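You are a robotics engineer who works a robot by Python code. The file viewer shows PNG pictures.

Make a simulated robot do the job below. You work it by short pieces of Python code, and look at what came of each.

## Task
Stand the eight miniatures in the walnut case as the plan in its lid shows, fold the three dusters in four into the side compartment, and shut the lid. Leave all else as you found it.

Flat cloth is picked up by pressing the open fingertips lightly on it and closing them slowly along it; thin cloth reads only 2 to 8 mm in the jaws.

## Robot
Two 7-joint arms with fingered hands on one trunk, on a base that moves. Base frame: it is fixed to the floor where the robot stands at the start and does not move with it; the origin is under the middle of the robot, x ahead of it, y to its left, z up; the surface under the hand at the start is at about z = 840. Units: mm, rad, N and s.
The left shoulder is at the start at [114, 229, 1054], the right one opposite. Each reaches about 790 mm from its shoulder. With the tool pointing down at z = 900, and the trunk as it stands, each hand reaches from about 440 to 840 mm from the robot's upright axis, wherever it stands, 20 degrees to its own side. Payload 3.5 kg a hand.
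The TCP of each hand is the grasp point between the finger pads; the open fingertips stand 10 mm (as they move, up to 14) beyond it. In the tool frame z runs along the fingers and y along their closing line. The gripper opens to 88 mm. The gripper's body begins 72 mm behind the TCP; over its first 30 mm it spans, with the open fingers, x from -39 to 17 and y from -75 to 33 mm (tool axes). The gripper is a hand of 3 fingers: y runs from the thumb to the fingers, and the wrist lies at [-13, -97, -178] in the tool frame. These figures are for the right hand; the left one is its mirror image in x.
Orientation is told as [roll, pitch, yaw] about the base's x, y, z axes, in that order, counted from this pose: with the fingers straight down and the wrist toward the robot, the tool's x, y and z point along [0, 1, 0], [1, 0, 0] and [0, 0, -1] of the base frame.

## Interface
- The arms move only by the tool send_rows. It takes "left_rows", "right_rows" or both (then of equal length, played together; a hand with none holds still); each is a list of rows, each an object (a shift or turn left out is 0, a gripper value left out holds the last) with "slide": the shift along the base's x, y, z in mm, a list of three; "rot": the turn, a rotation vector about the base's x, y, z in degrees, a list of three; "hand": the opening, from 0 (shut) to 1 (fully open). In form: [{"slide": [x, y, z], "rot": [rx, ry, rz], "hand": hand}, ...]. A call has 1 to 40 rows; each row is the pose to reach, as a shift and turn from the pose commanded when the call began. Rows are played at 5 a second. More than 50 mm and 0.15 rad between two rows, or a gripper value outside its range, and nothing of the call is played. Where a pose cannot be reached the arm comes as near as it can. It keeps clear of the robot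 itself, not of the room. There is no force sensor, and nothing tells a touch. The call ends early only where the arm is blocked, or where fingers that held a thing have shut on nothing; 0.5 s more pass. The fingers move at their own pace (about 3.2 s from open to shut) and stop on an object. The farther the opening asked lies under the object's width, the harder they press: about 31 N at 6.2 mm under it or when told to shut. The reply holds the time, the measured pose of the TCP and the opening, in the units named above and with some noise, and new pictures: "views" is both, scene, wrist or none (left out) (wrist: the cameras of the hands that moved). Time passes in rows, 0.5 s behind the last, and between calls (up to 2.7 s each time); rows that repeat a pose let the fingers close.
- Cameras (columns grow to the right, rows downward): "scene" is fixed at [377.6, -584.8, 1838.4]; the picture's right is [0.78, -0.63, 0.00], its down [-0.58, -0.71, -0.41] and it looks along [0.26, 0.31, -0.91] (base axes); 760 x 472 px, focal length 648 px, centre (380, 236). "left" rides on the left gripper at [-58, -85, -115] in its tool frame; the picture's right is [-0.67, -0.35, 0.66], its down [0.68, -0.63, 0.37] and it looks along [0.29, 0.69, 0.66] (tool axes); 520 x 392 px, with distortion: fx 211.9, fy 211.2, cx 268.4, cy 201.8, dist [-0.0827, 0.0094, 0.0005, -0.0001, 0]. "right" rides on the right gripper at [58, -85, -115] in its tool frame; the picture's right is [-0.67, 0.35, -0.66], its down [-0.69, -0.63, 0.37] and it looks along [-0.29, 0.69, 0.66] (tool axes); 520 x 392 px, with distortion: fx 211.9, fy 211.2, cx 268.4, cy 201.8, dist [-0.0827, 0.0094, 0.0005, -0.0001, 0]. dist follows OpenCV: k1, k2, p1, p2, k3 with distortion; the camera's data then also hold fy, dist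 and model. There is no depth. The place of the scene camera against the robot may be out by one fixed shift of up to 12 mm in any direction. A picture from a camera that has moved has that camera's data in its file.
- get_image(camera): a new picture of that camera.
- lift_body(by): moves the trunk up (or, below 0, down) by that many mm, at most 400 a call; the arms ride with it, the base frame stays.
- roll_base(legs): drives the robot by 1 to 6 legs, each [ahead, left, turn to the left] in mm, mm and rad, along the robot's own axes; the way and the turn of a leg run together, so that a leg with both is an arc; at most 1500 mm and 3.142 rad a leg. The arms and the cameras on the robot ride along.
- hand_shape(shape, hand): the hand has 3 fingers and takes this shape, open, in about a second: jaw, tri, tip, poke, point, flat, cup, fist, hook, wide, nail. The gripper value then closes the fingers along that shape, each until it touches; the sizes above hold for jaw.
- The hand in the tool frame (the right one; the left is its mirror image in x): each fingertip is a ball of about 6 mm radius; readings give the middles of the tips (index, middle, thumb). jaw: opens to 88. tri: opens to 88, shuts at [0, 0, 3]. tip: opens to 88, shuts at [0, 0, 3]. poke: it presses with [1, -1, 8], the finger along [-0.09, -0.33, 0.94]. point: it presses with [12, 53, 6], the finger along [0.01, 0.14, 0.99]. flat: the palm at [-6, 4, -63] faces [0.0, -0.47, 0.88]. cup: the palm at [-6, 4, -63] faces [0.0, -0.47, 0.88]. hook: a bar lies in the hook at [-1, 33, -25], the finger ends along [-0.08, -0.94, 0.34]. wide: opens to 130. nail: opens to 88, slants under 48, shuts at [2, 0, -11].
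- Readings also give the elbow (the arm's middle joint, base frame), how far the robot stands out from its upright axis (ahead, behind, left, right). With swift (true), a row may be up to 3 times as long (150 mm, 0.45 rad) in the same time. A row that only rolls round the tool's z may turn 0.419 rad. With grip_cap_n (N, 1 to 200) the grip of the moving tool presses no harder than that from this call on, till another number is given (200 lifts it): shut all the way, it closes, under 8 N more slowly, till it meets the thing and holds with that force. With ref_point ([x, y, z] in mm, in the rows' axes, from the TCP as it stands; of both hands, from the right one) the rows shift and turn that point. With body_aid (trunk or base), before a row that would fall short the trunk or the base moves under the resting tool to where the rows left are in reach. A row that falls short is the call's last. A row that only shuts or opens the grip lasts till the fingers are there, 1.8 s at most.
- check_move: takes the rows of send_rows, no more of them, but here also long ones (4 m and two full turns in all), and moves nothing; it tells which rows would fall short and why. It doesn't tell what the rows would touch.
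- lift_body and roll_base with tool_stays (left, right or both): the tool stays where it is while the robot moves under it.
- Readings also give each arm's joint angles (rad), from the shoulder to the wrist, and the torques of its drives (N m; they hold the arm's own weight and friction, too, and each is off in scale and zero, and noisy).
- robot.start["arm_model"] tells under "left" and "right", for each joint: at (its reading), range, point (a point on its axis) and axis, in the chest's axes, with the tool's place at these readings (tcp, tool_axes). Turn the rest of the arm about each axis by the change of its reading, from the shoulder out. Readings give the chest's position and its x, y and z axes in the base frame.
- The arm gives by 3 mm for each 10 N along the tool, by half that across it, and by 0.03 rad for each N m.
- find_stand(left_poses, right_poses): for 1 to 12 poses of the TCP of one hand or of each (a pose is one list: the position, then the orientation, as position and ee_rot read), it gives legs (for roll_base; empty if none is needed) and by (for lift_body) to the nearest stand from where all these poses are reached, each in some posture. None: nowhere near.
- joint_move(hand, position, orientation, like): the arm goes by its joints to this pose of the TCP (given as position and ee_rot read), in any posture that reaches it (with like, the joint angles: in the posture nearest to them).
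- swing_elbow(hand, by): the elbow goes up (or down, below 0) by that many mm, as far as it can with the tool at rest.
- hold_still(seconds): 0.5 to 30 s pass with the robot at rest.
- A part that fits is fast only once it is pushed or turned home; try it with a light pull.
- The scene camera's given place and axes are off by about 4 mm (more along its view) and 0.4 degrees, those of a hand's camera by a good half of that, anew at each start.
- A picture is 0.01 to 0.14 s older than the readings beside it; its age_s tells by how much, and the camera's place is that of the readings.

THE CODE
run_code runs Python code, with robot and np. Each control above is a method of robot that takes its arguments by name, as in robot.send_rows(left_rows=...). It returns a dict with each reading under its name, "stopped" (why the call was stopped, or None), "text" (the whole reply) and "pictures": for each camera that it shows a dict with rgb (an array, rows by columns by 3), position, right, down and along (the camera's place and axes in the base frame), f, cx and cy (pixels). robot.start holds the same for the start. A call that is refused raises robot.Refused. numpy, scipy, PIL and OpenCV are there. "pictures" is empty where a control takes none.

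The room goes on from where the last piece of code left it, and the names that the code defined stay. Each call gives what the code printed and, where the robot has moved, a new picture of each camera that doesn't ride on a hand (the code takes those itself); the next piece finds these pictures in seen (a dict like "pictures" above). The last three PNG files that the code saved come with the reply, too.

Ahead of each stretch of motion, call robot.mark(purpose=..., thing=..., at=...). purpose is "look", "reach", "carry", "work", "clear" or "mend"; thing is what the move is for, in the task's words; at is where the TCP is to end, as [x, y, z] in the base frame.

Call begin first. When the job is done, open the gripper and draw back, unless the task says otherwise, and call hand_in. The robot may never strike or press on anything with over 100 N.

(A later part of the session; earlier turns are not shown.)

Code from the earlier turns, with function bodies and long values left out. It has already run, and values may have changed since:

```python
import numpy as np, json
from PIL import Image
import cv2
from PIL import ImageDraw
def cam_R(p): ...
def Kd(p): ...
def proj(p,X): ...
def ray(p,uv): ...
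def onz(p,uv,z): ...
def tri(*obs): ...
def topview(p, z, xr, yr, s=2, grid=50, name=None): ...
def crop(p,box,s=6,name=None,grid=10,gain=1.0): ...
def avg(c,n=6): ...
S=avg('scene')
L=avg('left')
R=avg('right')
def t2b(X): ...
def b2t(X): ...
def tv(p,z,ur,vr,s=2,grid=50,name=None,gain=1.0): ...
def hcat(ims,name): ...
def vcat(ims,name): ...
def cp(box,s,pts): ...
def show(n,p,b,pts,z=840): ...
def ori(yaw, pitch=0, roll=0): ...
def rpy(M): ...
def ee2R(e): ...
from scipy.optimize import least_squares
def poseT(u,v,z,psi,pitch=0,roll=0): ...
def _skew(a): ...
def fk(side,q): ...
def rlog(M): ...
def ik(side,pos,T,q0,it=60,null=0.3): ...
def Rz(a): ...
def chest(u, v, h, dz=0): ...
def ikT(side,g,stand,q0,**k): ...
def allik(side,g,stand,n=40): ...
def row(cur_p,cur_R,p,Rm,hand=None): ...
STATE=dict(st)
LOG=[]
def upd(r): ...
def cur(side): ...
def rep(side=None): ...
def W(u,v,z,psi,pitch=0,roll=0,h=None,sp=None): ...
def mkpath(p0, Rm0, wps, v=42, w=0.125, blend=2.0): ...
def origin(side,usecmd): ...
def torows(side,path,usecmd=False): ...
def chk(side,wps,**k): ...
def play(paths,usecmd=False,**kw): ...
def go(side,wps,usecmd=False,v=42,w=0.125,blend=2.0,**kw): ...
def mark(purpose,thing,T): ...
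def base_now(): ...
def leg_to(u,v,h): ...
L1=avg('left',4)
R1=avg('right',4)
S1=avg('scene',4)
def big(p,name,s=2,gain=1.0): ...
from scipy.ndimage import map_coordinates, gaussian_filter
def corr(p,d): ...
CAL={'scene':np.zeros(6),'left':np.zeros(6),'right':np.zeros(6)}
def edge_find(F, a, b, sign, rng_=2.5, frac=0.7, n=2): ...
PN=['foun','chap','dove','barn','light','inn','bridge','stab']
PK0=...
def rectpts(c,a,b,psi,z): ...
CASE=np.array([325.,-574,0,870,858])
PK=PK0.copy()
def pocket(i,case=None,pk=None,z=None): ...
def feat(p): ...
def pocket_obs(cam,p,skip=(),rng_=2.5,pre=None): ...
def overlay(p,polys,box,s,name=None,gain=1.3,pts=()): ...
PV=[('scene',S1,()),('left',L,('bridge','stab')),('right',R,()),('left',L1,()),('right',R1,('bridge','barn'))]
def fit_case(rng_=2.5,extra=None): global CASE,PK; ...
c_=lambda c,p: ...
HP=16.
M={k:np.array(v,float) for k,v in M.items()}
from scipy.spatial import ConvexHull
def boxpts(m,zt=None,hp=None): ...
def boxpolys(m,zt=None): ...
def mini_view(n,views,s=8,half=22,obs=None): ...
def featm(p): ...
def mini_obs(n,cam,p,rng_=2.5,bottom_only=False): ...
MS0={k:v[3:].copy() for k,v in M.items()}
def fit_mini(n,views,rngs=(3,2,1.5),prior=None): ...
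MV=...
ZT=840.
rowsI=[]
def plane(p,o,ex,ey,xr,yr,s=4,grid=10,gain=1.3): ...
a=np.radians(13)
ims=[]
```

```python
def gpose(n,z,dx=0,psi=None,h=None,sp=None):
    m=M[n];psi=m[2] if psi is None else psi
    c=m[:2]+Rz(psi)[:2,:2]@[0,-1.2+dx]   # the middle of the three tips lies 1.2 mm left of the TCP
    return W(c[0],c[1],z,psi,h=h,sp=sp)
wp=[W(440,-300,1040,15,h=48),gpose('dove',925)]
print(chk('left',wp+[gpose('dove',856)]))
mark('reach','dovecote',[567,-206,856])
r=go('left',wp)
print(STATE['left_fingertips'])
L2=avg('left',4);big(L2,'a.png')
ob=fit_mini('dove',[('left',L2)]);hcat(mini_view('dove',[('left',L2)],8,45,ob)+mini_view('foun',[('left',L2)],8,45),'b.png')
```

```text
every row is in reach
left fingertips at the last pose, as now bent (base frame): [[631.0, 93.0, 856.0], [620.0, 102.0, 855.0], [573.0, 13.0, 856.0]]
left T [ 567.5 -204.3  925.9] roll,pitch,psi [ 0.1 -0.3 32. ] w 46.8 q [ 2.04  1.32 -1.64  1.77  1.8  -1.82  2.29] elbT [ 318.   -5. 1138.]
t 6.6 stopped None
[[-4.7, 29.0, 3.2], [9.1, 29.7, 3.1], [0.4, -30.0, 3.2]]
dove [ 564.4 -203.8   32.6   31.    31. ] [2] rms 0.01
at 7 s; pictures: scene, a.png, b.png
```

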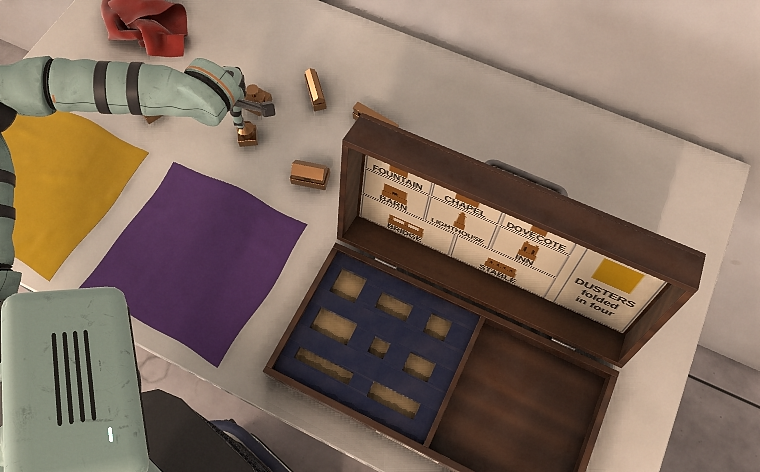

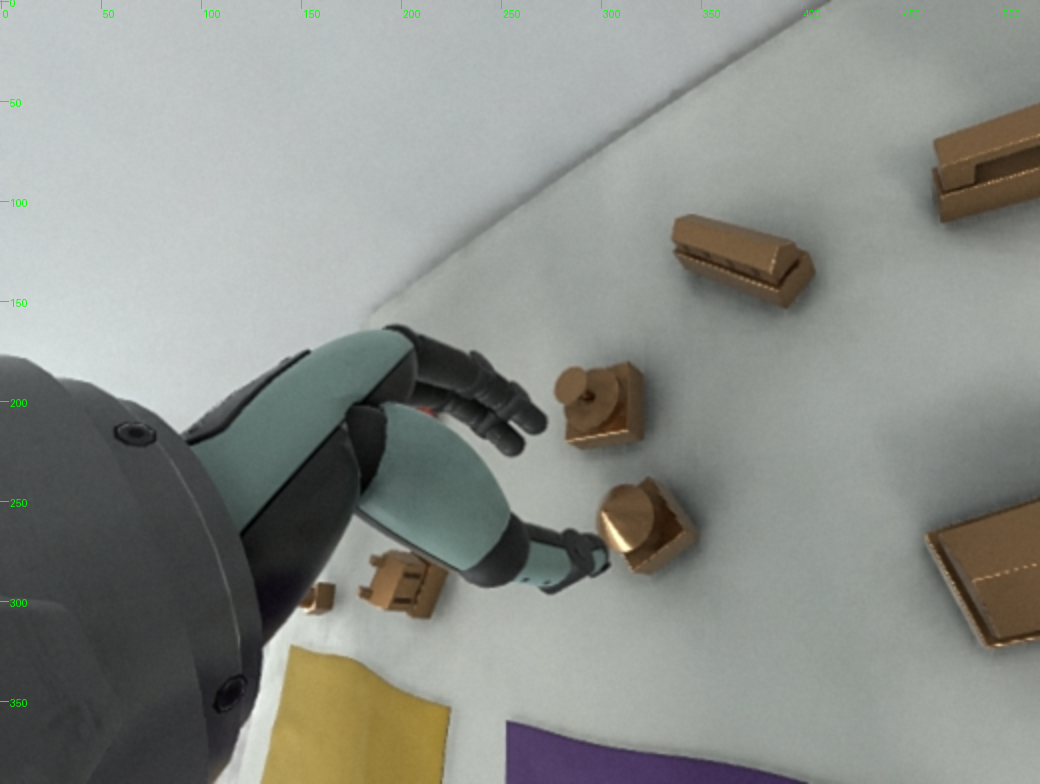

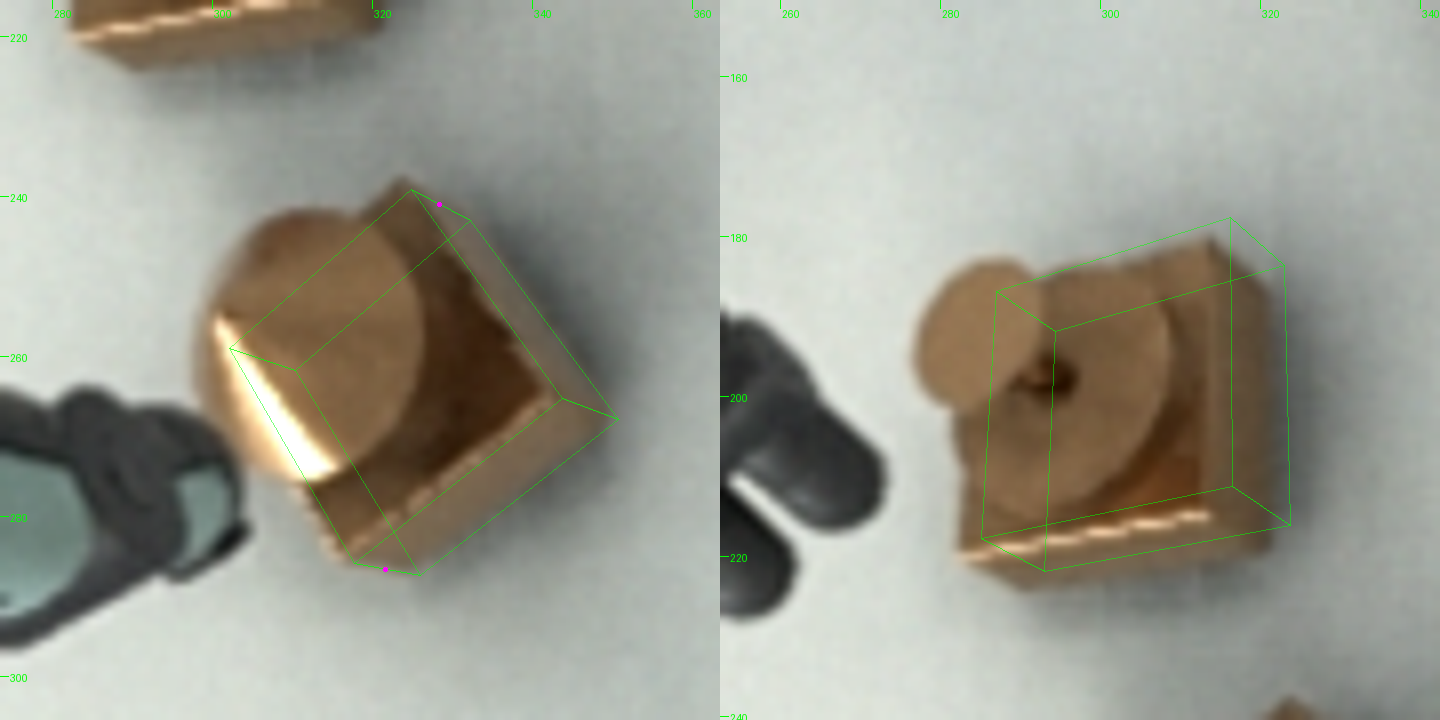

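```python
M['dove']=np.array([567.4,-206,32.1,31,31.])
def mini_obs(n,cam,p,rng_=2.5,pre=(0,0)):
    q=c_(cam,p);F=featm(p);B=boxpts(M[n]);uv=proj(q,t2b(B))+pre;ob=[]
    if (uv<-500).any():return ob
    hv=ConvexHull(uv).vertices;c=uv.mean(0)
    for i,j in zip(hv,np.roll(hv,-1)):
        if i>=4 and j>=4: continue
        a,b=uv[i],uv[j];t=b-a;sg=1 if np.dot([t[1],-t[0]],c-a)>0 else -1
        for f,x,nr,g in edge_find(F,a,b,sg,rng_,0.75,3 if (i<4 and j<4) else 1):
            if g>4: ob.append((i,j,f,x,nr))
    return ob
def toolpt(p,cam,X):
    # tool-frame point -> base, for the pose stored with the picture
    return p['tp']+p['tR']@np.array(X,float)
def stamp(p,side):
    p['tp'],p['tR']=cur(side);p['tips']=np.array(STATE[side+'_fingertips']);return p
stamp(L2,'left')
print('cam in tool',L2['tR'].T@(L2['position']-L2['tp']),(cam_R(L2)@L2['tR']).round(3))
im=crop(L2,(235,190,315,300),9,None,10,1.8);d=ImageDraw.Draw(im)
for q,col in [(L2,(255,0,0)),(c_('left',L2),(0,255,0))]:
  for t in L2['tips']:
    X=toolpt(L2,'left',t);uv=(proj(q,X)-[235,190]+.5)*9;r_=6/np.linalg.norm(X-q['position'])*212*9
    d.ellipse([uv[0]-r_,uv[1]-r_,uv[0]+r_,uv[1]+r_],outline=col)
im.save('a.png')
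for n in MV: MV[n]=[(c,p,(0,0)) for c,p in MV[n]]
MV['dove'].append(('left',L2,(-3.5,2)));MV['foun'].append(('left',L2,(-3,3)));MV['stab'].append(('left',L2,(-3,3)));MV['inn'].append(('left',L2,(-2,1)))
STAND={id(p):0 for p in (S,S1,L,R)}
ODO=np.zeros(3)
def odo(p,c,d):
    if c=='scene' or STAND.get(id(p),1)==0:return p
    q=dict(p);Rr=Rz(np.degrees(d[2]/1000));o=np.array([55,-358,0.])
    q['position']=Rr@(p['position']-o)+o+[d[0],d[1],0]
    for k in('right','down','along'):q[k]=Rr@p[k]
    return q
def bundle(rng_=2.5,usepre=False,odosd=0.01,verbose=True):
    global CASE,PK,ZT,HP,ODO
    names=list(MV);pobs=[pocket_obs(c,odo(p,c,ODO),sk,rng_) for c,p,sk in PV]
    mobs={n:[mini_obs(n,c,odo(p,c,ODO),rng_,pre if usepre else (0,0)) for c,p,pre in MV[n]] for n in names}
    def un(x): return x[:5],x[5:37].reshape(8,4),{'scene':x[37:43],'left':x[43:49],'right':x[49:55]},x[55],x[56],x[57:60],x[60:].reshape(-1,5)
    def f(x):
        case,pk,cal,zt,hp,od,ms=un(x);r=[];cache={}
        def cam(c,p):
            if id(p) not in cache:cache[id(p)]=corr(odo(p,c,od),cal[c])
            return cache[id(p)]
        tops=[pocket(i,case,pk) for i in range(8)]
        for (c,p,sk),ob in zip(PV,pobs):
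            if not ob:continue
            X=np.array([tops[i][e]*(1-fr)+tops[i][(e+1)%4]*fr for i,e,far,fr,_,_ in ob]);X[[o[2] for o in ob],2]=case[4]
            r.append(((proj(cam(c,p),t2b(X))-np.array([o[4] for o in ob]))*np.array([o[5] for o in ob])).sum(1)/0.7)
        for n,m in zip(names,ms):
            B=boxpts(m,zt,hp);r.append((m[3:]-MS0[n])/0.7)
            for (c,p,_),ob in zip(MV[n],mobs[n]):
                if ob:
                    uv=proj(cam(c,p),t2b([B[i]*(1-fr)+B[j]*fr for i,j,fr,_,_ in ob]))
                    r.append(((uv-np.array([o[3] for o in ob]))*np.array([o[4] for o in ob])).sum(1)/0.45)
        r.append(((pk-PK0)/1.0).ravel());r.append([(hp-16)/1,(zt-840)/5]);r.append(od/odosd)
        r.append(cal['scene']/[7,7,9,5,5,5]);r.append(cal['left']/[1.7,1.7,1.7,4,4,4]);r.append(cal['right']/[1.7,1.7,1.7,4,4,4])
        return np.concatenate(r)
    x0=np.r_[CASE,PK.ravel(),CAL['scene'],CAL['left'],CAL['right'],ZT,HP,ODO,np.concatenate([M[n] for n in names])]
    o=least_squares(f,x0,loss='soft_l1',x_scale='jac',max_nfev=25);CASE,PK,c,ZT,HP,ODO,ms=un(o.x);CAL.update(c)
    for n,m in zip(names,ms):M[n]=m.copy()
    if verbose:
        sd=np.sqrt(np.diag(np.linalg.inv(o.jac.T@o.jac)))
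        print('cost',round(o.cost,1),'rms',np.sqrt(np.mean(o.fun**2)).round(2),'case',CASE.round(1).tolist(),sd[:5].round(1),'ZT',round(ZT,1),round(sd[55],1),'HP',round(HP,1),'odo',ODO.round(1));print({k:v.round(1).tolist() for k,v in CAL.items()},sd[43:49].round(1))
    return mobs
bundle(3,True);mo=bundle(2)
print({k:v.round(1).tolist() for k,v in M.items()})
hcat([mini_view(n,[('left',L2)],5,40,[mo[n][-1]])[0] for n in ['dove','foun','stab','inn']],'b.png')
```

```text
cam in tool [ -58.8617568   -84.94398137 -114.24409663] [[-0.67  -0.349  0.656]
 [ 0.685 -0.63   0.366]
 [ 0.285  0.694  0.661]]
cost 76.0 rms 0.72 case [320.0, -575.0, -0.3, 869.4, 860.6] [0.9 1.3 0.3 2.  2. ] ZT 836.7 2.1 HP 16.0 odo [ 0. -0.  0.]
{'scene': [7.2, 1.0, 10.6, -2.6, -1.8, 5.5], 'left': [2.9, 0.0, -1.8, -5.1, 9.6, 3.0], 'right': [1.6, 3.5, -0.9, -2.0, 0.0, -0.0]} [1.9 1.1 1.4 2.1 2.6 1.6]
cost 65.6 rms 0.62 case [320.3, -574.7, -0.3, 869.6, 860.7] [0.9 1.3 0.3 1.8 1.8] ZT 836.8 1.9 HP 16.0 odo [ 0. -0.  0.]
{'scene': [7.0, 1.4, 11.0, -1.8, -1.6, 5.3], 'left': [2.1, -0.1, -1.4, -5.6, 10.6, 3.4], 'right': [1.5, 3.0, -0.8, -2.2, -0.0, -0.1]} [1.8 1.1 1.4 2.1 2.5 1.6]
{'barn': [539.5, -343.8, 13.6, 34.1, 60.1], 'dove': [563.1, -205.9, 30.0, 31.2, 30.9], 'foun': [634.3, -180.8, -4.1, 41.5, 41.4], 'stab': [699.9, -268.6, -48.2, 22.7, 72.0], 'bridge': [682.7, -398.6, -9.3, 16.0, 86.8], 'inn': [535.8, -22.5, 64.9, 28.3, 38.6], 'light': [514.8, 143.2, 16.0, 23.3, 23.2]}
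at 7 s; pictures: a.png, b.png
```

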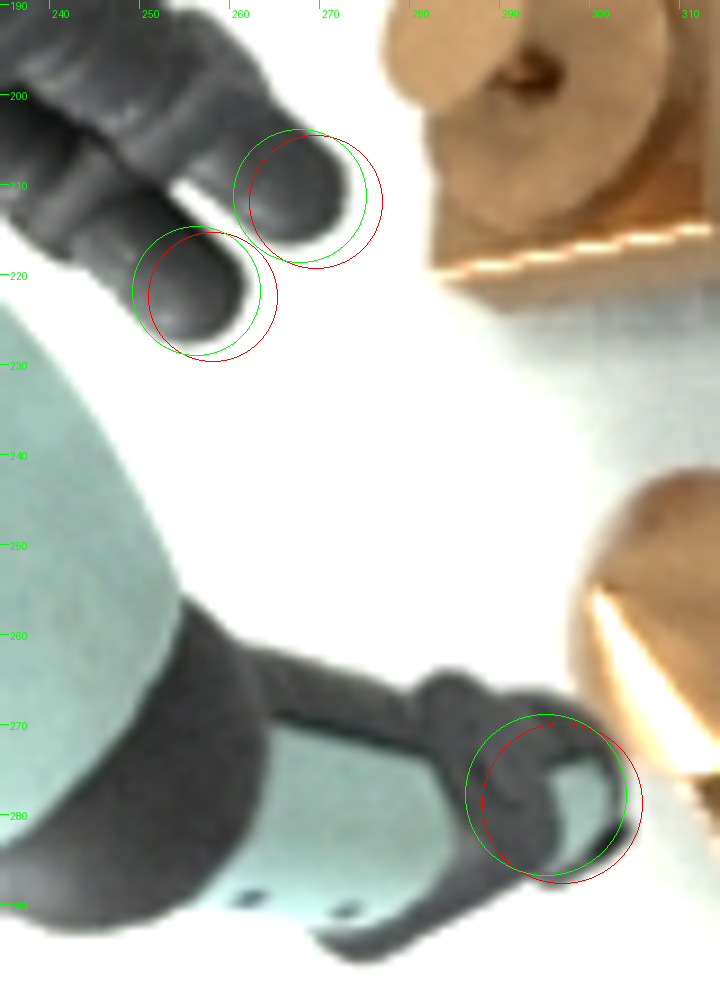

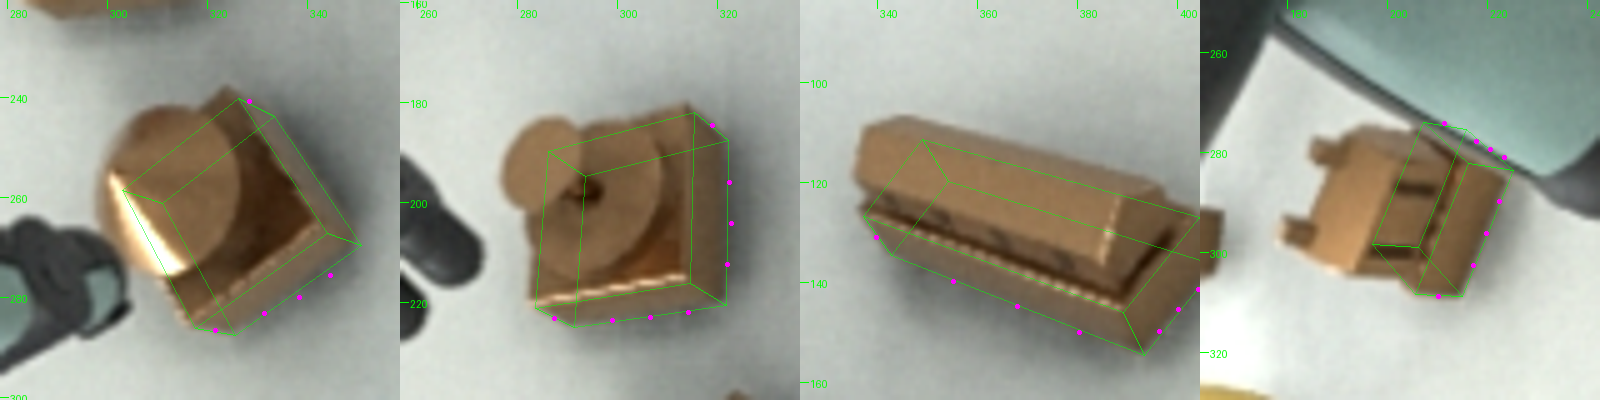

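```python
def featm(p):
    a=np.array(p['rgb'],float);return a[...,0]-a[...,2]*(1.17 if p['rgb'].shape[1]>600 else 1.0)
def tipfit(p,cam,idx=(0,1)):
    # outline of the free half of a fingertip against the light table
    F=-np.array(p['rgb'],float).mean(2);q=c_(cam,p);out=[]
    for k in idx:
        X=toolpt(p,cam,p['tips'][k]);c=proj(q,X);up=proj(q,toolpt(p,cam,p['tips'][k]+[0,6,-15]))-c;a0=np.arctan2(-up[1],-up[0]);pts=[]
        for a in a0+np.linspace(-1.3,1.3,15):
            s=np.arange(2,13,.1);dd=np.array([np.cos(a),np.sin(a)]);x=c+s[:,None]*dd
            g=-np.gradient(map_coordinates(F,[x[:,1],x[:,0]],order=3),s);pts.append(x[np.argmax(g)])
        pts=np.array(pts);o=least_squares(lambda z:np.linalg.norm(pts-z[:2],axis=1)-z[2],[c[0],c[1],7],loss='soft_l1',f_scale=.2)
        out.append((X,o.x[:2]));print('tip',k,o.x.round(2),'model',c.round(2),'nominal',proj(p,X).round(2),'r mm',(o.x[2]*np.linalg.norm(X-q['position'])/212).round(2))
    return out
TIPS=[('left',L2,X,uv) for X,uv in tipfit(L2,'left')]
import inspect
_src=None
def bundle(rng_=2.5,usepre=False,odosd=0.01,verbose=True):
    global CASE,PK,ZT,HP,ODO
    names=list(MV);pobs=[pocket_obs(c,odo(p,c,ODO),sk,rng_) for c,p,sk in PV]
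    mobs={n:[mini_obs(n,c,odo(p,c,ODO),rng_,pre if usepre else (0,0)) for c,p,pre in MV[n]] for n in names}
    def un(x): return x[:5],x[5:37].reshape(8,4),{'scene':x[37:43],'left':x[43:49],'right':x[49:55]},x[55],x[56],x[57:60],x[60:].reshape(-1,5)
    def f(x):
        case,pk,cal,zt,hp,od,ms=un(x);r=[];cache={}
        def cam(c,p):
            if id(p) not in cache:cache[id(p)]=corr(odo(p,c,od),cal[c])
            return cache[id(p)]
        tops=[pocket(i,case,pk) for i in range(8)]
        for (c,p,sk),ob in zip(PV,pobs):
            if not ob:continue
            X=np.array([tops[i][e]*(1-fr)+tops[i][(e+1)%4]*fr for i,e,far,fr,_,_ in ob]);X[[o[2] for o in ob],2]=case[4]
            r.append(((proj(cam(c,p),t2b(X))-np.array([o[4] for o in ob]))*np.array([o[5] for o in ob])).sum(1)/0.7)
        for n,m in zip(names,ms):
            B=boxpts(m,zt,hp);r.append((m[3:]-MS0[n])/0.7)
            for (c,p,_),ob in zip(MV[n],mobs[n]):
                if ob:
                    uv=proj(cam(c,p),t2b([B[i]*(1-fr)+B[j]*fr for i,j,fr,_,_ in ob]))
                    r.append(((uv-np.array([o[3] for o in ob]))*np.array([o[4] for o in ob])).sum(1)/0.5)
        for c,p,X,uv in TIPS: r.append((proj(corr(p,cal[c]),X)-uv)/0.9)
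        r.append(((pk-PK0)/1.0).ravel());r.append([(hp-16)/1,(zt-840)/5]);r.append(od/odosd)
        r.append(cal['scene']/[7,7,9,5,5,5]);r.append(cal['left']/[1.7,1.7,1.7,4,4,4]);r.append(cal['right']/[1.7,1.7,1.7,4,4,4])
        return np.concatenate(r)
    x0=np.r_[CASE,PK.ravel(),CAL['scene'],CAL['left'],CAL['right'],ZT,HP,ODO,np.concatenate([M[n] for n in names])]
    o=least_squares(f,x0,loss='cauchy',f_scale=1.5,x_scale='jac',max_nfev=40);CASE,PK,c,ZT,HP,ODO,ms=un(o.x);CAL.update(c)
    for n,m in zip(names,ms):M[n]=m.copy()
    if verbose:
        sd=np.sqrt(np.diag(np.linalg.pinv(o.jac.T@o.jac)))
        print('cost',round(o.cost,1),'rms',np.sqrt(np.mean(o.fun**2)).round(2),'case',CASE.round(1).tolist(),sd[:5].round(1),'ZT',round(ZT,1),round(sd[55],1),'HP',round(HP,1),'odo',ODO.round(1));print({k:v.round(1).tolist() for k,v in CAL.items()},sd[43:49].round(1))
    return mobs
bundle(3);mo=bundle(2)
mo=bundle(2,odosd=2.0);mo=bundle(2,odosd=2.0)
print({k:v.round(1).tolist() for k,v in M.items()})
hcat([mini_view(n,[('left',odo(L2,'left',ODO))],5,40,[mo[n][-1]])[0] for n in ['dove','foun','stab','inn']],'b.png')
```

```text
tip 0 [266.63 210.53   6.61] model [264.79 210.91] nominal [269.61 211.98] r mm 5.41
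tip 1 [255.41 221.54   6.5 ] model [253.49 221.35] nominal [258.12 222.46] r mm 5.49
cost 51.5 rms 0.67 case [319.7, -574.5, -0.3, 871.4, 862.5] [0.9 1.1 0.3 1.6 1.6] ZT 839.8 1.4 HP 16.0 odo [ 0. -0. -0.]
{'scene': [4.2, 2.6, 8.0, -0.1, 0.7, 5.0], 'left': [0.5, -0.0, -2.5, -5.1, 12.2, 2.9], 'right': [2.3, 3.5, -2.4, -1.1, 0.2, 0.9]} [0.7 0.6 1.5 2.2 1.8 1.8]
cost 48.1 rms 0.56 case [319.7, -574.5, -0.3, 871.4, 862.6] [0.9 1.1 0.3 1.6 1.6] ZT 839.8 1.4 HP 16.0 odo [ 0. -0. -0.]
{'scene': [4.4, 2.5, 8.0, -0.2, 0.5, 5.2], 'left': [0.5, -0.1, -2.6, -5.1, 12.1, 2.9], 'right': [2.3, 3.5, -2.5, -1.2, 0.3, 1.0]} [0.7 0.6 1.5 2.2 1.8 1.8]
cost 42.8 rms 0.51 case [323.6, -575.2, -0.1, 870.1, 861.3] [1.6 1.4 0.3 1.6 1.5] ZT 838.3 1.3 HP 16.0 odo [ 1.8 -0.2 -0.1]
{'scene': [6.8, 0.1, 9.7, -0.0, -0.3, 0.9], 'left': [0.8, -0.2, -0.5, -6.7, 9.0, -0.9], 'right': [2.2, 1.4, -0.4, 1.3, 0.9, -2.4]} [0.7 0.6 1.2 1.9 2.3 2.2]
cost 42.8 rms 0.51 case [323.6, -575.2, -0.1, 870.1, 861.3] [1.6 1.4 0.3 1.6 1.5] ZT 838.3 1.3 HP 16.0 odo [ 1.8 -0.2 -0.1]
{'scene': [6.7, 0.1, 9.7, -0.0, -0.2, 0.9], 'left': [0.8, -0.2, -0.5, -6.7, 8.9, -0.9], 'right': [2.2, 1.5, -0.4, 1.3, 0.9, -2.4]} [0.7 0.6 1.2 1.9 2.3 2.2]
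{'barn': [542.4, -343.6, 12.9, 34.1, 59.9], 'dove': [565.6, -204.9, 30.3, 31.0, 31.1], 'foun': [636.7, -179.6, -2.5, 41.3, 41.1], 'stab': [702.3, -267.4, -48.0, 22.4, 72.0], 'bridge': [685.9, -398.9, -7.8, 16.0, 87.6], 'inn': [535.9, -22.1, 67.4, 28.0, 37.2], 'light': [515.3, 143.4, 16.1, 23.2, 23.2]}
at 7 s; pictures: b.png
```

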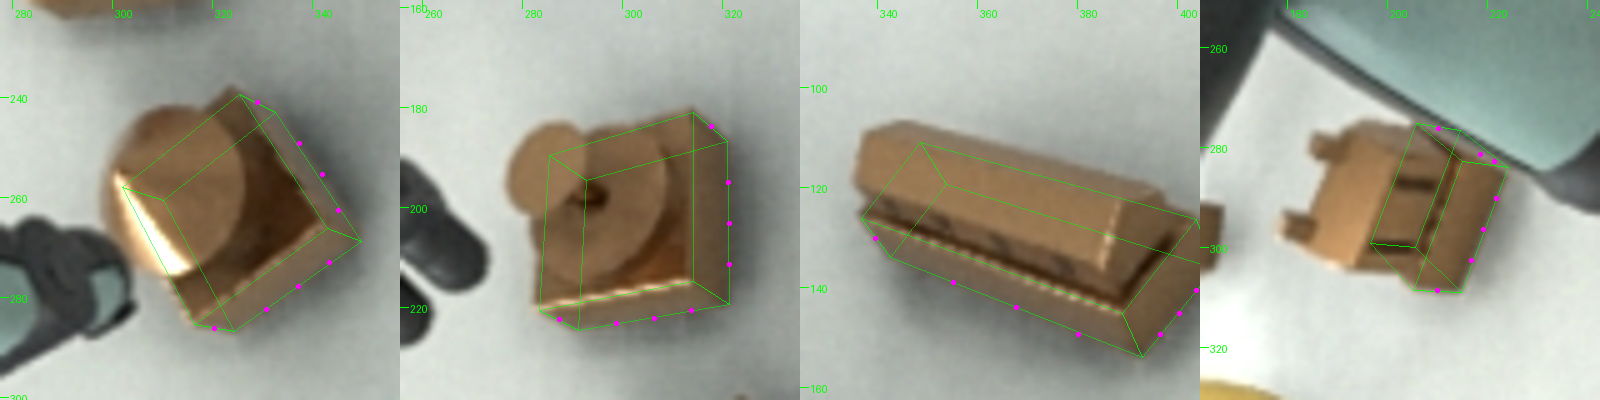

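```python
def odo(p,c,d):
    if c=='scene' or STAND.get(id(p),1)==1:return p
    q=dict(p);Rr=Rz(np.degrees(d[2]/1000));o=np.array([55,-358,0.])
    q['position']=Rr@(p['position']-o)+o+[d[0],d[1],0]
    for k in('right','down','along'):q[k]=Rr@p[k]
    return q
ODO=-ODO;sh=b2t([ODO[0],ODO[1],0])[:2];CASE[:2]+=sh
for n in M:M[n][:2]+=sh
bundle(2,odosd=2.0);HP=17.5
print({k:v.round(1).tolist() for k,v in M.items()})
def grip(side,h,**kw):
    r=upd(robot.send_rows(**{side+'_rows':[{'hand':float(h)/88}]},**kw));LOG.append(r['text']);return r
M['dove'][2]=31
mark('reach','dovecote',[564,-204,856])
g=gpose('dove',856,sp=25)
r=go('left',[dict(g,p=g['p']+[0,0,45]),g])
L3=stamp(avg('left',3),'left')
r=grip('left',0,grip_cap_n=18);rep('left');print(STATE['left_fingertips'])
L4=stamp(avg('left',3),'left')
hcat([overlay(c_('left',p),boxpolys(M['dove']),(220,180,350,310),6,None,1.4) for p in (L3,L4)],'a.png')
```

```text
cost 43.0 rms 0.51 case [322.2, -574.2, -0.1, 870.1, 861.3] [1.2 1.  0.3 1.6 1.5] ZT 838.2 1.3 HP 16.0 odo [-1.8  0.2  0.1]
{'scene': [5.3, 0.6, 9.2, -0.2, -0.3, 0.7], 'left': [0.8, -0.2, -0.4, -6.7, 8.8, -1.0], 'right': [2.2, 1.4, -0.3, 1.3, 0.9, -2.5]} [0.7 0.6 1.2 1.9 2.3 2.2]
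{'barn': [540.9, -342.6, 12.8, 34.1, 59.9], 'dove': [564.1, -203.8, 30.4, 31.0, 31.1], 'foun': [635.2, -178.5, -2.5, 41.3, 41.1], 'stab': [700.8, -266.3, -48.0, 22.4, 72.0], 'bridge': [684.5, -397.8, -7.8, 16.0, 87.6], 'inn': [534.3, -21.0, 67.4, 28.0, 37.2], 'light': [513.7, 144.5, 15.7, 23.2, 23.2]}
left T [ 564.1 -204.9  857.4] roll,pitch,psi [-0.2  0.1 31.2] w 46.8 q [ 1.9   1.3  -1.66  1.81  1.63 -1.69  2.33] elbT [ 327.   -4. 1110.]
t 8.8 stopped None
left T [ 564.3 -205.1  856.9] roll,pitch,psi [-0.2  0.1 31.2] w 28.1 q [ 1.9   1.3  -1.66  1.81  1.63 -1.69  2.33] elbT [ 327.   -4. 1110.]
t 10.3 stopped None
[[-4.4, 18.9, 3.3], [9.3, 19.5, 2.7], [0.1, -20.2, 1.9]]
at 10 s; pictures: scene, a.png
```

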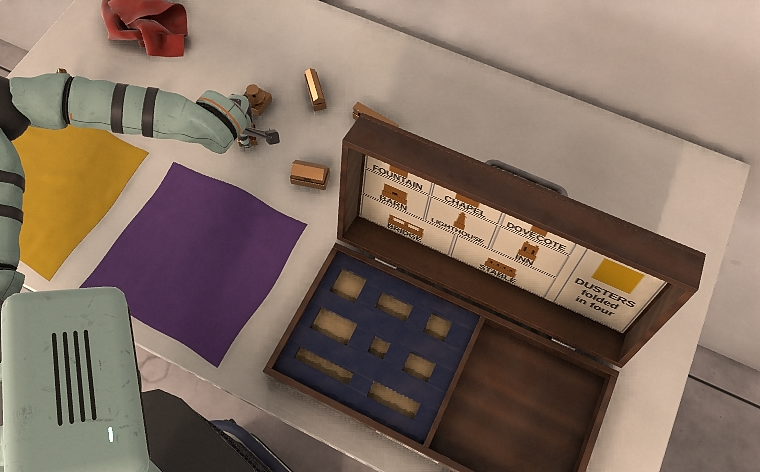

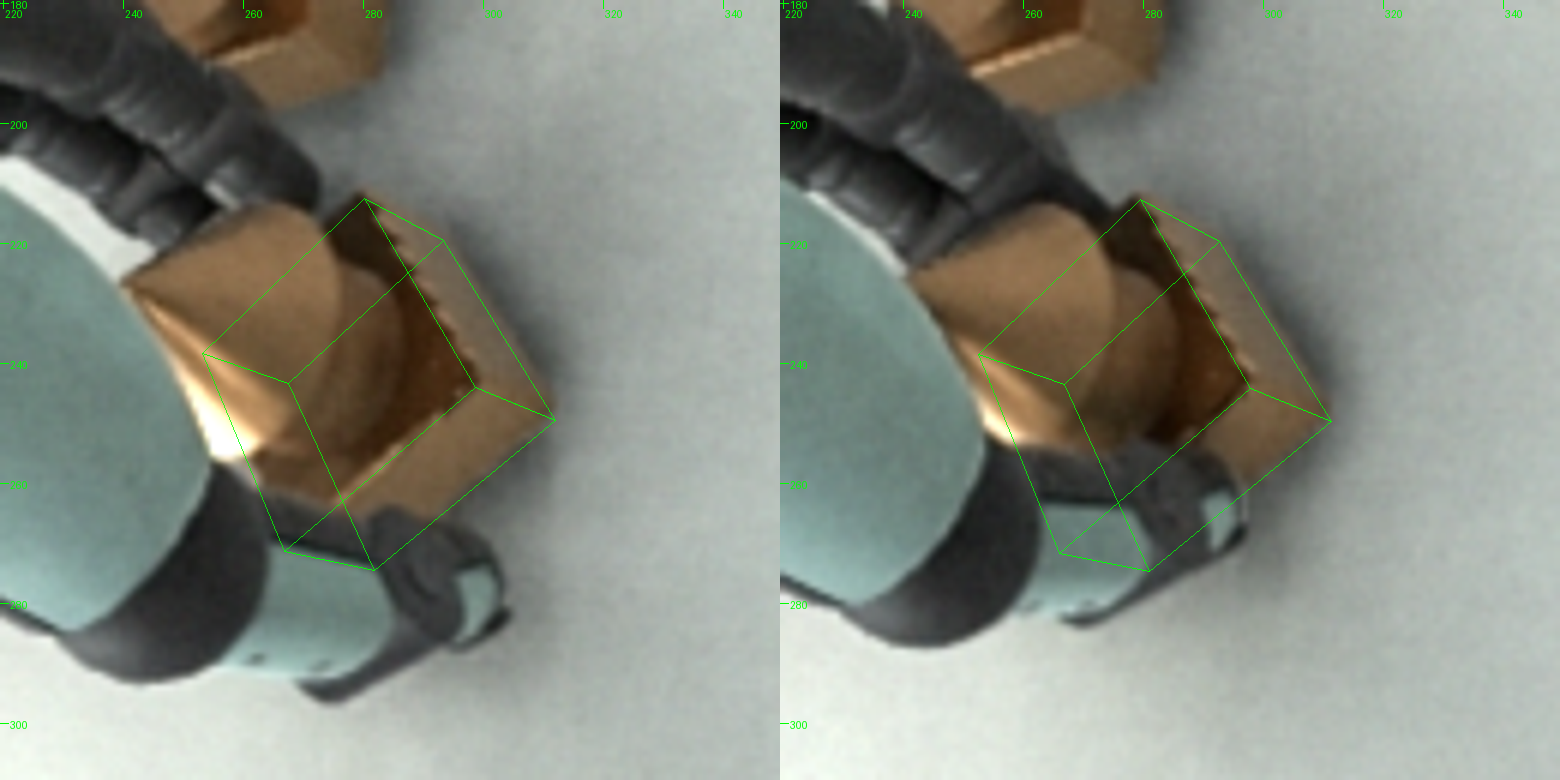

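```python
MV['dove'].append(('left',L3,(0,0)))
def inhand0(n):
    p,Rm=cur('left');m=M[n]
    return Rm.T@(t2b([m[0],m[1],ZT])-p), Rm.T@Rz(m[2]+25)
HELD=inhand0('dove');print(HELD[0])
def pkc(n):
    c=pocket(PN.index(n)).mean(0);return c[:2]
def ppose(n,zb,sp=None,dpsi=0,h=None):
    # tool pose that puts the held piece's underside at height zb over its pocket
    Ro=Rz(CASE[2]+25+dpsi);Rm=Ro@HELD[1].T;c=pkc(n)
    return dict(p=t2b([c[0],c[1],zb])-Rm@HELD[0],R=Rm,h=h,sp=sp)
def up(side,dz,sp=None,h=None):
    p,Rm=cur(side);return dict(p=p+[0,0,dz],R=Rm,sp=sp,h=h)
tgt=ppose('dove',888)
wp=[up('left',65,30),W(380,-380,955,10),W(360,-580,945,0),dict(tgt,p=tgt['p']+[0,0,22]),dict(tgt,sp=20)]
print(chk('left',wp+[ppose('dove',863)]))
mark('carry','dovecote',b2t(ppose('dove',864)['p']))
r=go('left',wp)
L5=stamp(avg('left',4),'left');S5=avg('scene',2)
def heldpts(p,n,held=None):
    t,Rr=HELD if held is None else held
    B=boxpts(np.r_[0,0,0,M[n][3:]],0,HP);return b2t((B@Rr.T+t)@p['tR'].T+p['tp'])
def bp(B): return [B[:4],B[4:]]+[B[[i,i+4]] for i in range(4)]
overlay(c_('left',L5),[pocket(i) for i in range(8)]+[(x,(255,0,0,200)) for x in bp(heldpts(L5,'dove'))],(200,150,460,392),4,'a.png',1.5)
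```

```text
[ 1.23376984  0.53414956 18.6869504 ]
every row is in reach
left fingertips at the last pose, as now bent (base frame): [[643.0, -423.0, 878.0], [639.0, -411.0, 878.0], [606.0, -436.0, 879.0]]
left T [ 385.4 -652.   906.2] roll,pitch,psi [-0.1  0.2  0.1] w 25.7 q [ 2.18  0.11 -1.46  1.12  1.85 -1.9   2.35] elbT [ 294. -349. 1109.]
t 15.0 stopped None
at 15 s; pictures: scene, a.png
```

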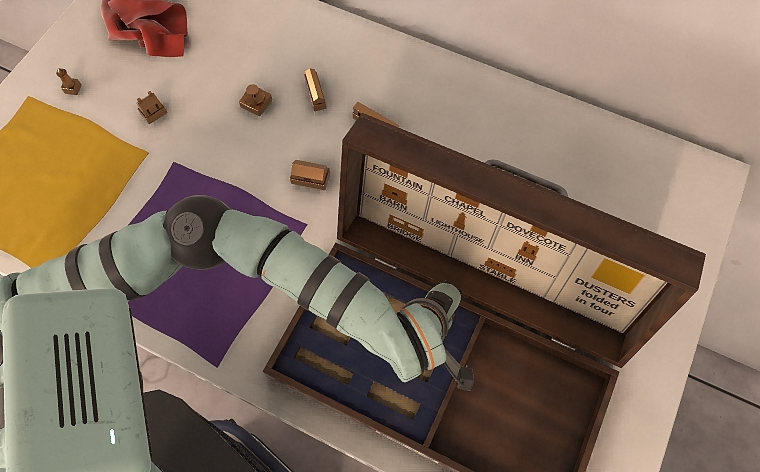

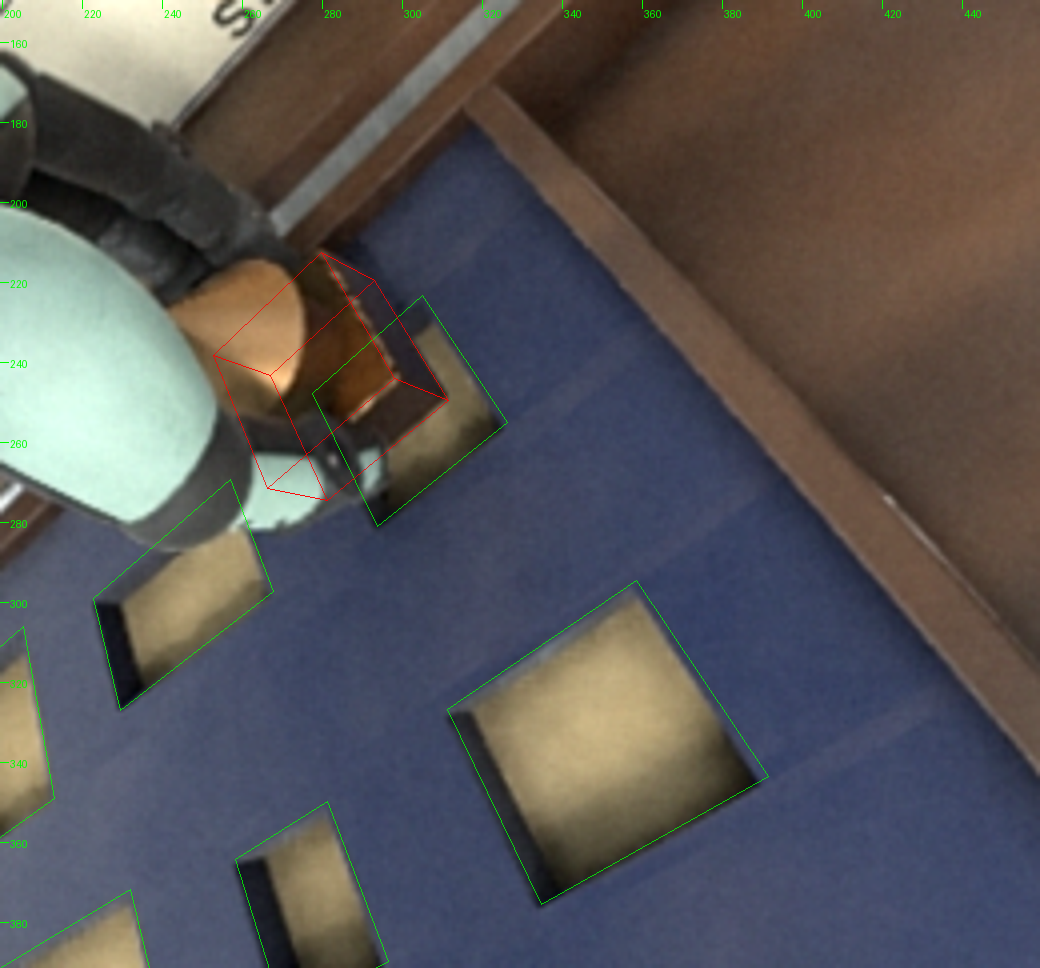

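```python
def top_obs(p,items,rng_=3):
    q=c_('left',p);a=np.array(p['rgb'],float);F=-(a[...,2]-0.75*a[...,0]);ob=[]
    for n,e,f0,f1 in items:
        i=PN.index(n);P_=pocket(i);A,B=P_[e],P_[(e+1)%4]
        aa,bb=proj(q,t2b([A+(B-A)*f0,A+(B-A)*f1]));c=proj(q,t2b(P_.mean(0)));t=bb-aa;sg=1 if np.dot([t[1],-t[0]],c-aa)>0 else -1
        for f,x,nr,g in edge_find(F,aa,bb,sg,rng_,0.9,3): ob.append((i,e,f0+f*(f1-f0),x,nr,g))
    return ob
# edges: 0 = right side, 1 = back, 2 = left side, 3 = front
def local_fit(p,items,freez=False):
    ob=top_obs(p,items);q=c_('left',p)
    def f(x):
        case=CASE+np.r_[x[:2],x[2],x[3],0]
        X=np.array([pocket(i,case)[e]*(1-fr)+pocket(i,case)[(e+1)%4]*fr for i,e,fr,_,_,_ in ob])
        return np.r_[((proj(q,t2b(X))-np.array([o[3] for o in ob]))*np.array([o[4] for o in ob])).sum(1)/0.4,x[2]/0.3,x[3]/(2 if freez else 0.01)]
    o=least_squares(f,np.zeros(4),loss='soft_l1');print('shift',o.x.round(2),'n',len(ob),'res',(o.fun[:-2]*0.4).round(1));return o.x,ob
it=[('dove',0,0,.7),('dove',3,0,1),('inn',0,0,1),('inn',3,0,1),('inn',2,0,1),('chap',3,0,1),('chap',2,0,1),('light',2,0,.7),('light',0,0.3,1)]
x,ob=local_fit(L5,it);x,ob=local_fit(L5,it,True)
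overlay(c_('left',L5),[pocket(i) for i in range(8)]+[(x,(255,0,0,120)) for x in bp(heldpts(L5,'dove'))],(250,195,350,295),10,'a.png',2.2,[o[3] for o in ob])
```

```text
shift [-0.32  1.13 -0.08 -0.  ] n 24 res [-0.4 -0.  -0.   0.2  0.2  0.1 -0.6 -0.4 -0.3 -0.2 -0.1 -0.2 -0.4 -0.4
 -0.2 -0.   0.1  0.2 -0.4 -0.4 -0.6  0.2  0.   0. ]
shift [-0.08  1.52 -0.17 -0.76] n 24 res [-0.2  0.1  0.  -0.  -0.  -0.1 -0.3 -0.1 -0.   0.   0.1 -0.  -0.3 -0.3
 -0.2 -0.1 -0.   0.  -0.  -0.1 -0.2 -0.  -0.2 -0.2]
at 15 s; pictures: a.png
```

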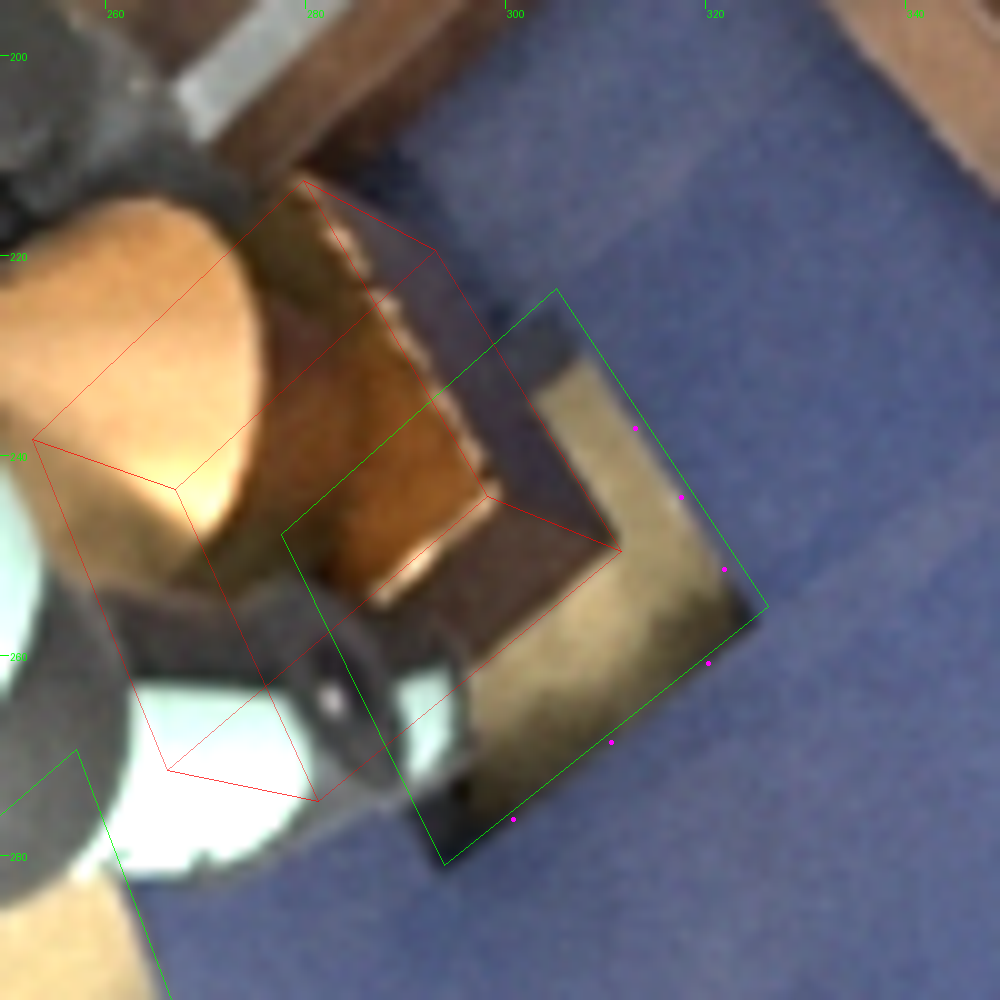

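```python
CASE[:2]+=[-0.2,1.3];CASE[3]=869.6;CASE[4]=860.3;HP=16.8
r=go('left',[ppose('dove',876,12),ppose('dove',860.0,7)],blend=1)
print('want',b2t(ppose('dove',860.3)['p']).round(1))
L6=stamp(avg('left',2),'left')
overlay(c_('left',L6),[pocket(i) for i in range(8)]+[(x,(255,0,0,120)) for x in bp(heldpts(L6,'dove'))],(240,190,340,290),7,'a.png',2.0)
```

```text
left T [ 384.5 -650.3  884.7] roll,pitch,psi [-0.3 -0.2  0.2] w 26.5 q [ 2.15  0.1  -1.48  1.14  1.8  -1.86  2.37] elbT [ 298. -348. 1097.]
t 16.5 stopped None
want [ 384.6 -650.6  879. ]
at 16 s; pictures: scene, a.png
```

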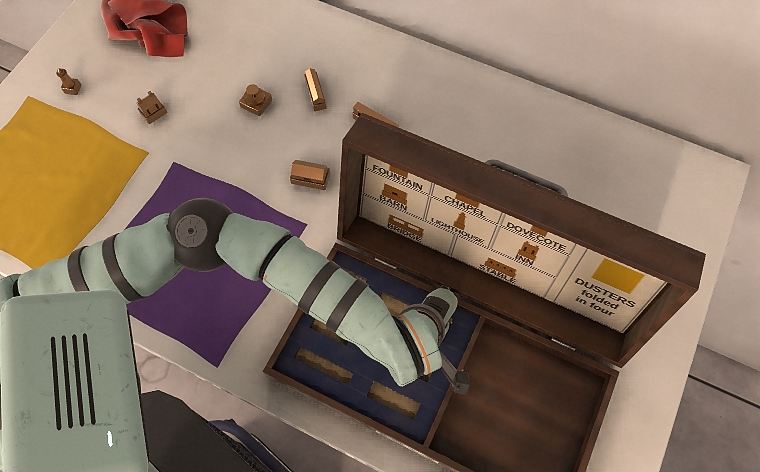

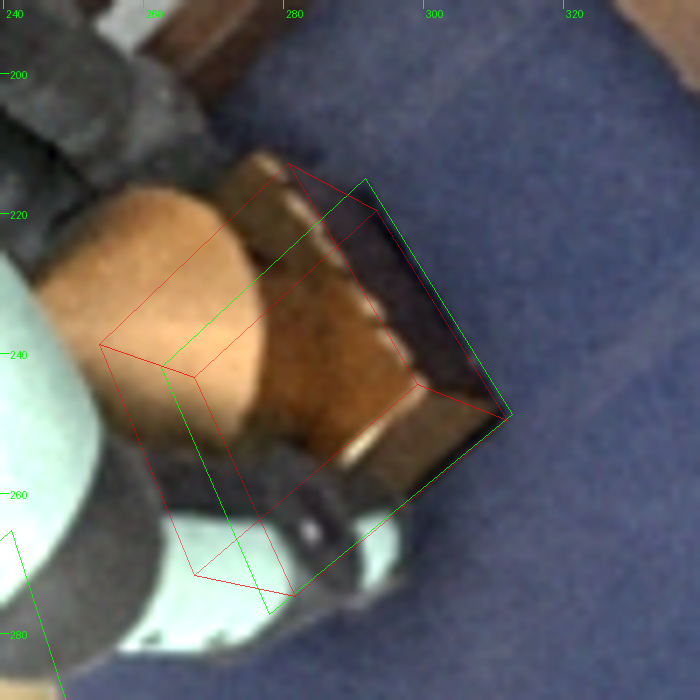

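```python
print(STATE['left_fingertips'],L5['tips'].tolist());print(LOG[-1][:900])
L6=stamp(avg('left',6),'left')
hcat([crop(L5,(235,185,335,295),7,None,10,2.2),crop(L6,(235,185,335,295),7,None,10,2.2)],'a.png')
x,ob=local_fit(L6,[('inn',0,0,1),('inn',3,0,1),('inn',2,0,1),('inn',1,0,1),('chap',3,0,1),('chap',2,0,1)])
overlay(c_('left',L6),[pocket(i) for i in range(8)],(180,230,420,392),5,'b.png',2.0,[o[3] for o in ob])
```

```text
[[-3.6, 18.2, 1.9], [10.1, 18.6, 1.6], [-0.5, -21.9, 2.8]] [[-4.4, 18.9, 3.3], [9.3, 20.1, 2.8], [0.3, -19.7, 2.6]]
time: 16.5
left_position: [623.3, -426.9, 884.7]
left_ee_rot: [-0.005, -0.003, 0.44]
left_gripper_width: 26.5
left_shape: jaw
left_fingertips: [[-3.6, 18.2, 1.9], [10.1, 18.6, 1.6], [-0.5, -21.9, 2.8]]
left_joint angles: [2.147, 0.103, -1.484, 1.136, 1.805, -1.864, 2.367]
left_joint torques: [8.21, 5.67, 1.25, -0.27, 0.7, -0.03, -0.05]
left_elbow: [417.0, -190.0, 1097.0]
right_position: [468.1, -734.7, 1210.1]
right_ee_rot: [0.003, 0.002, 0.178]
right_gripper_width: 87.7
right_shape: jaw
right_fingertips: [[5.0, 48.4, 2.3], [-8.9, 50.4, 2.8], [0.5, -49.7, 0.8]]
right_joint angles: [-0.867, 1.854, 2.267, 1.616, -2.457, 2.649, 2.398]
right_joint torques: [1.56, 3.99, 3.26, -0.8, -0.18, -0.13, 0.01]
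right_elbow: [259.0, -848.0, 1141.0]
left joints allow a turn about the tool's z of: [2.269, 0.0]
trunk travel left (down, up): [-120.0, 335.0]
robot x, y, heading: [54.8, -357.9, 0.177]
stands 
shift [ 0.22  0.33 -0.23 -0.  ] n 15 res [-0.4 -0.1 -0.1 -0.   0.1 -0.1 -0.2 -0.2 -0.2 -0.1  0.   0.  -0.1 -0.1
 -0. ]
at 16 s; pictures: a.png, b.png
```

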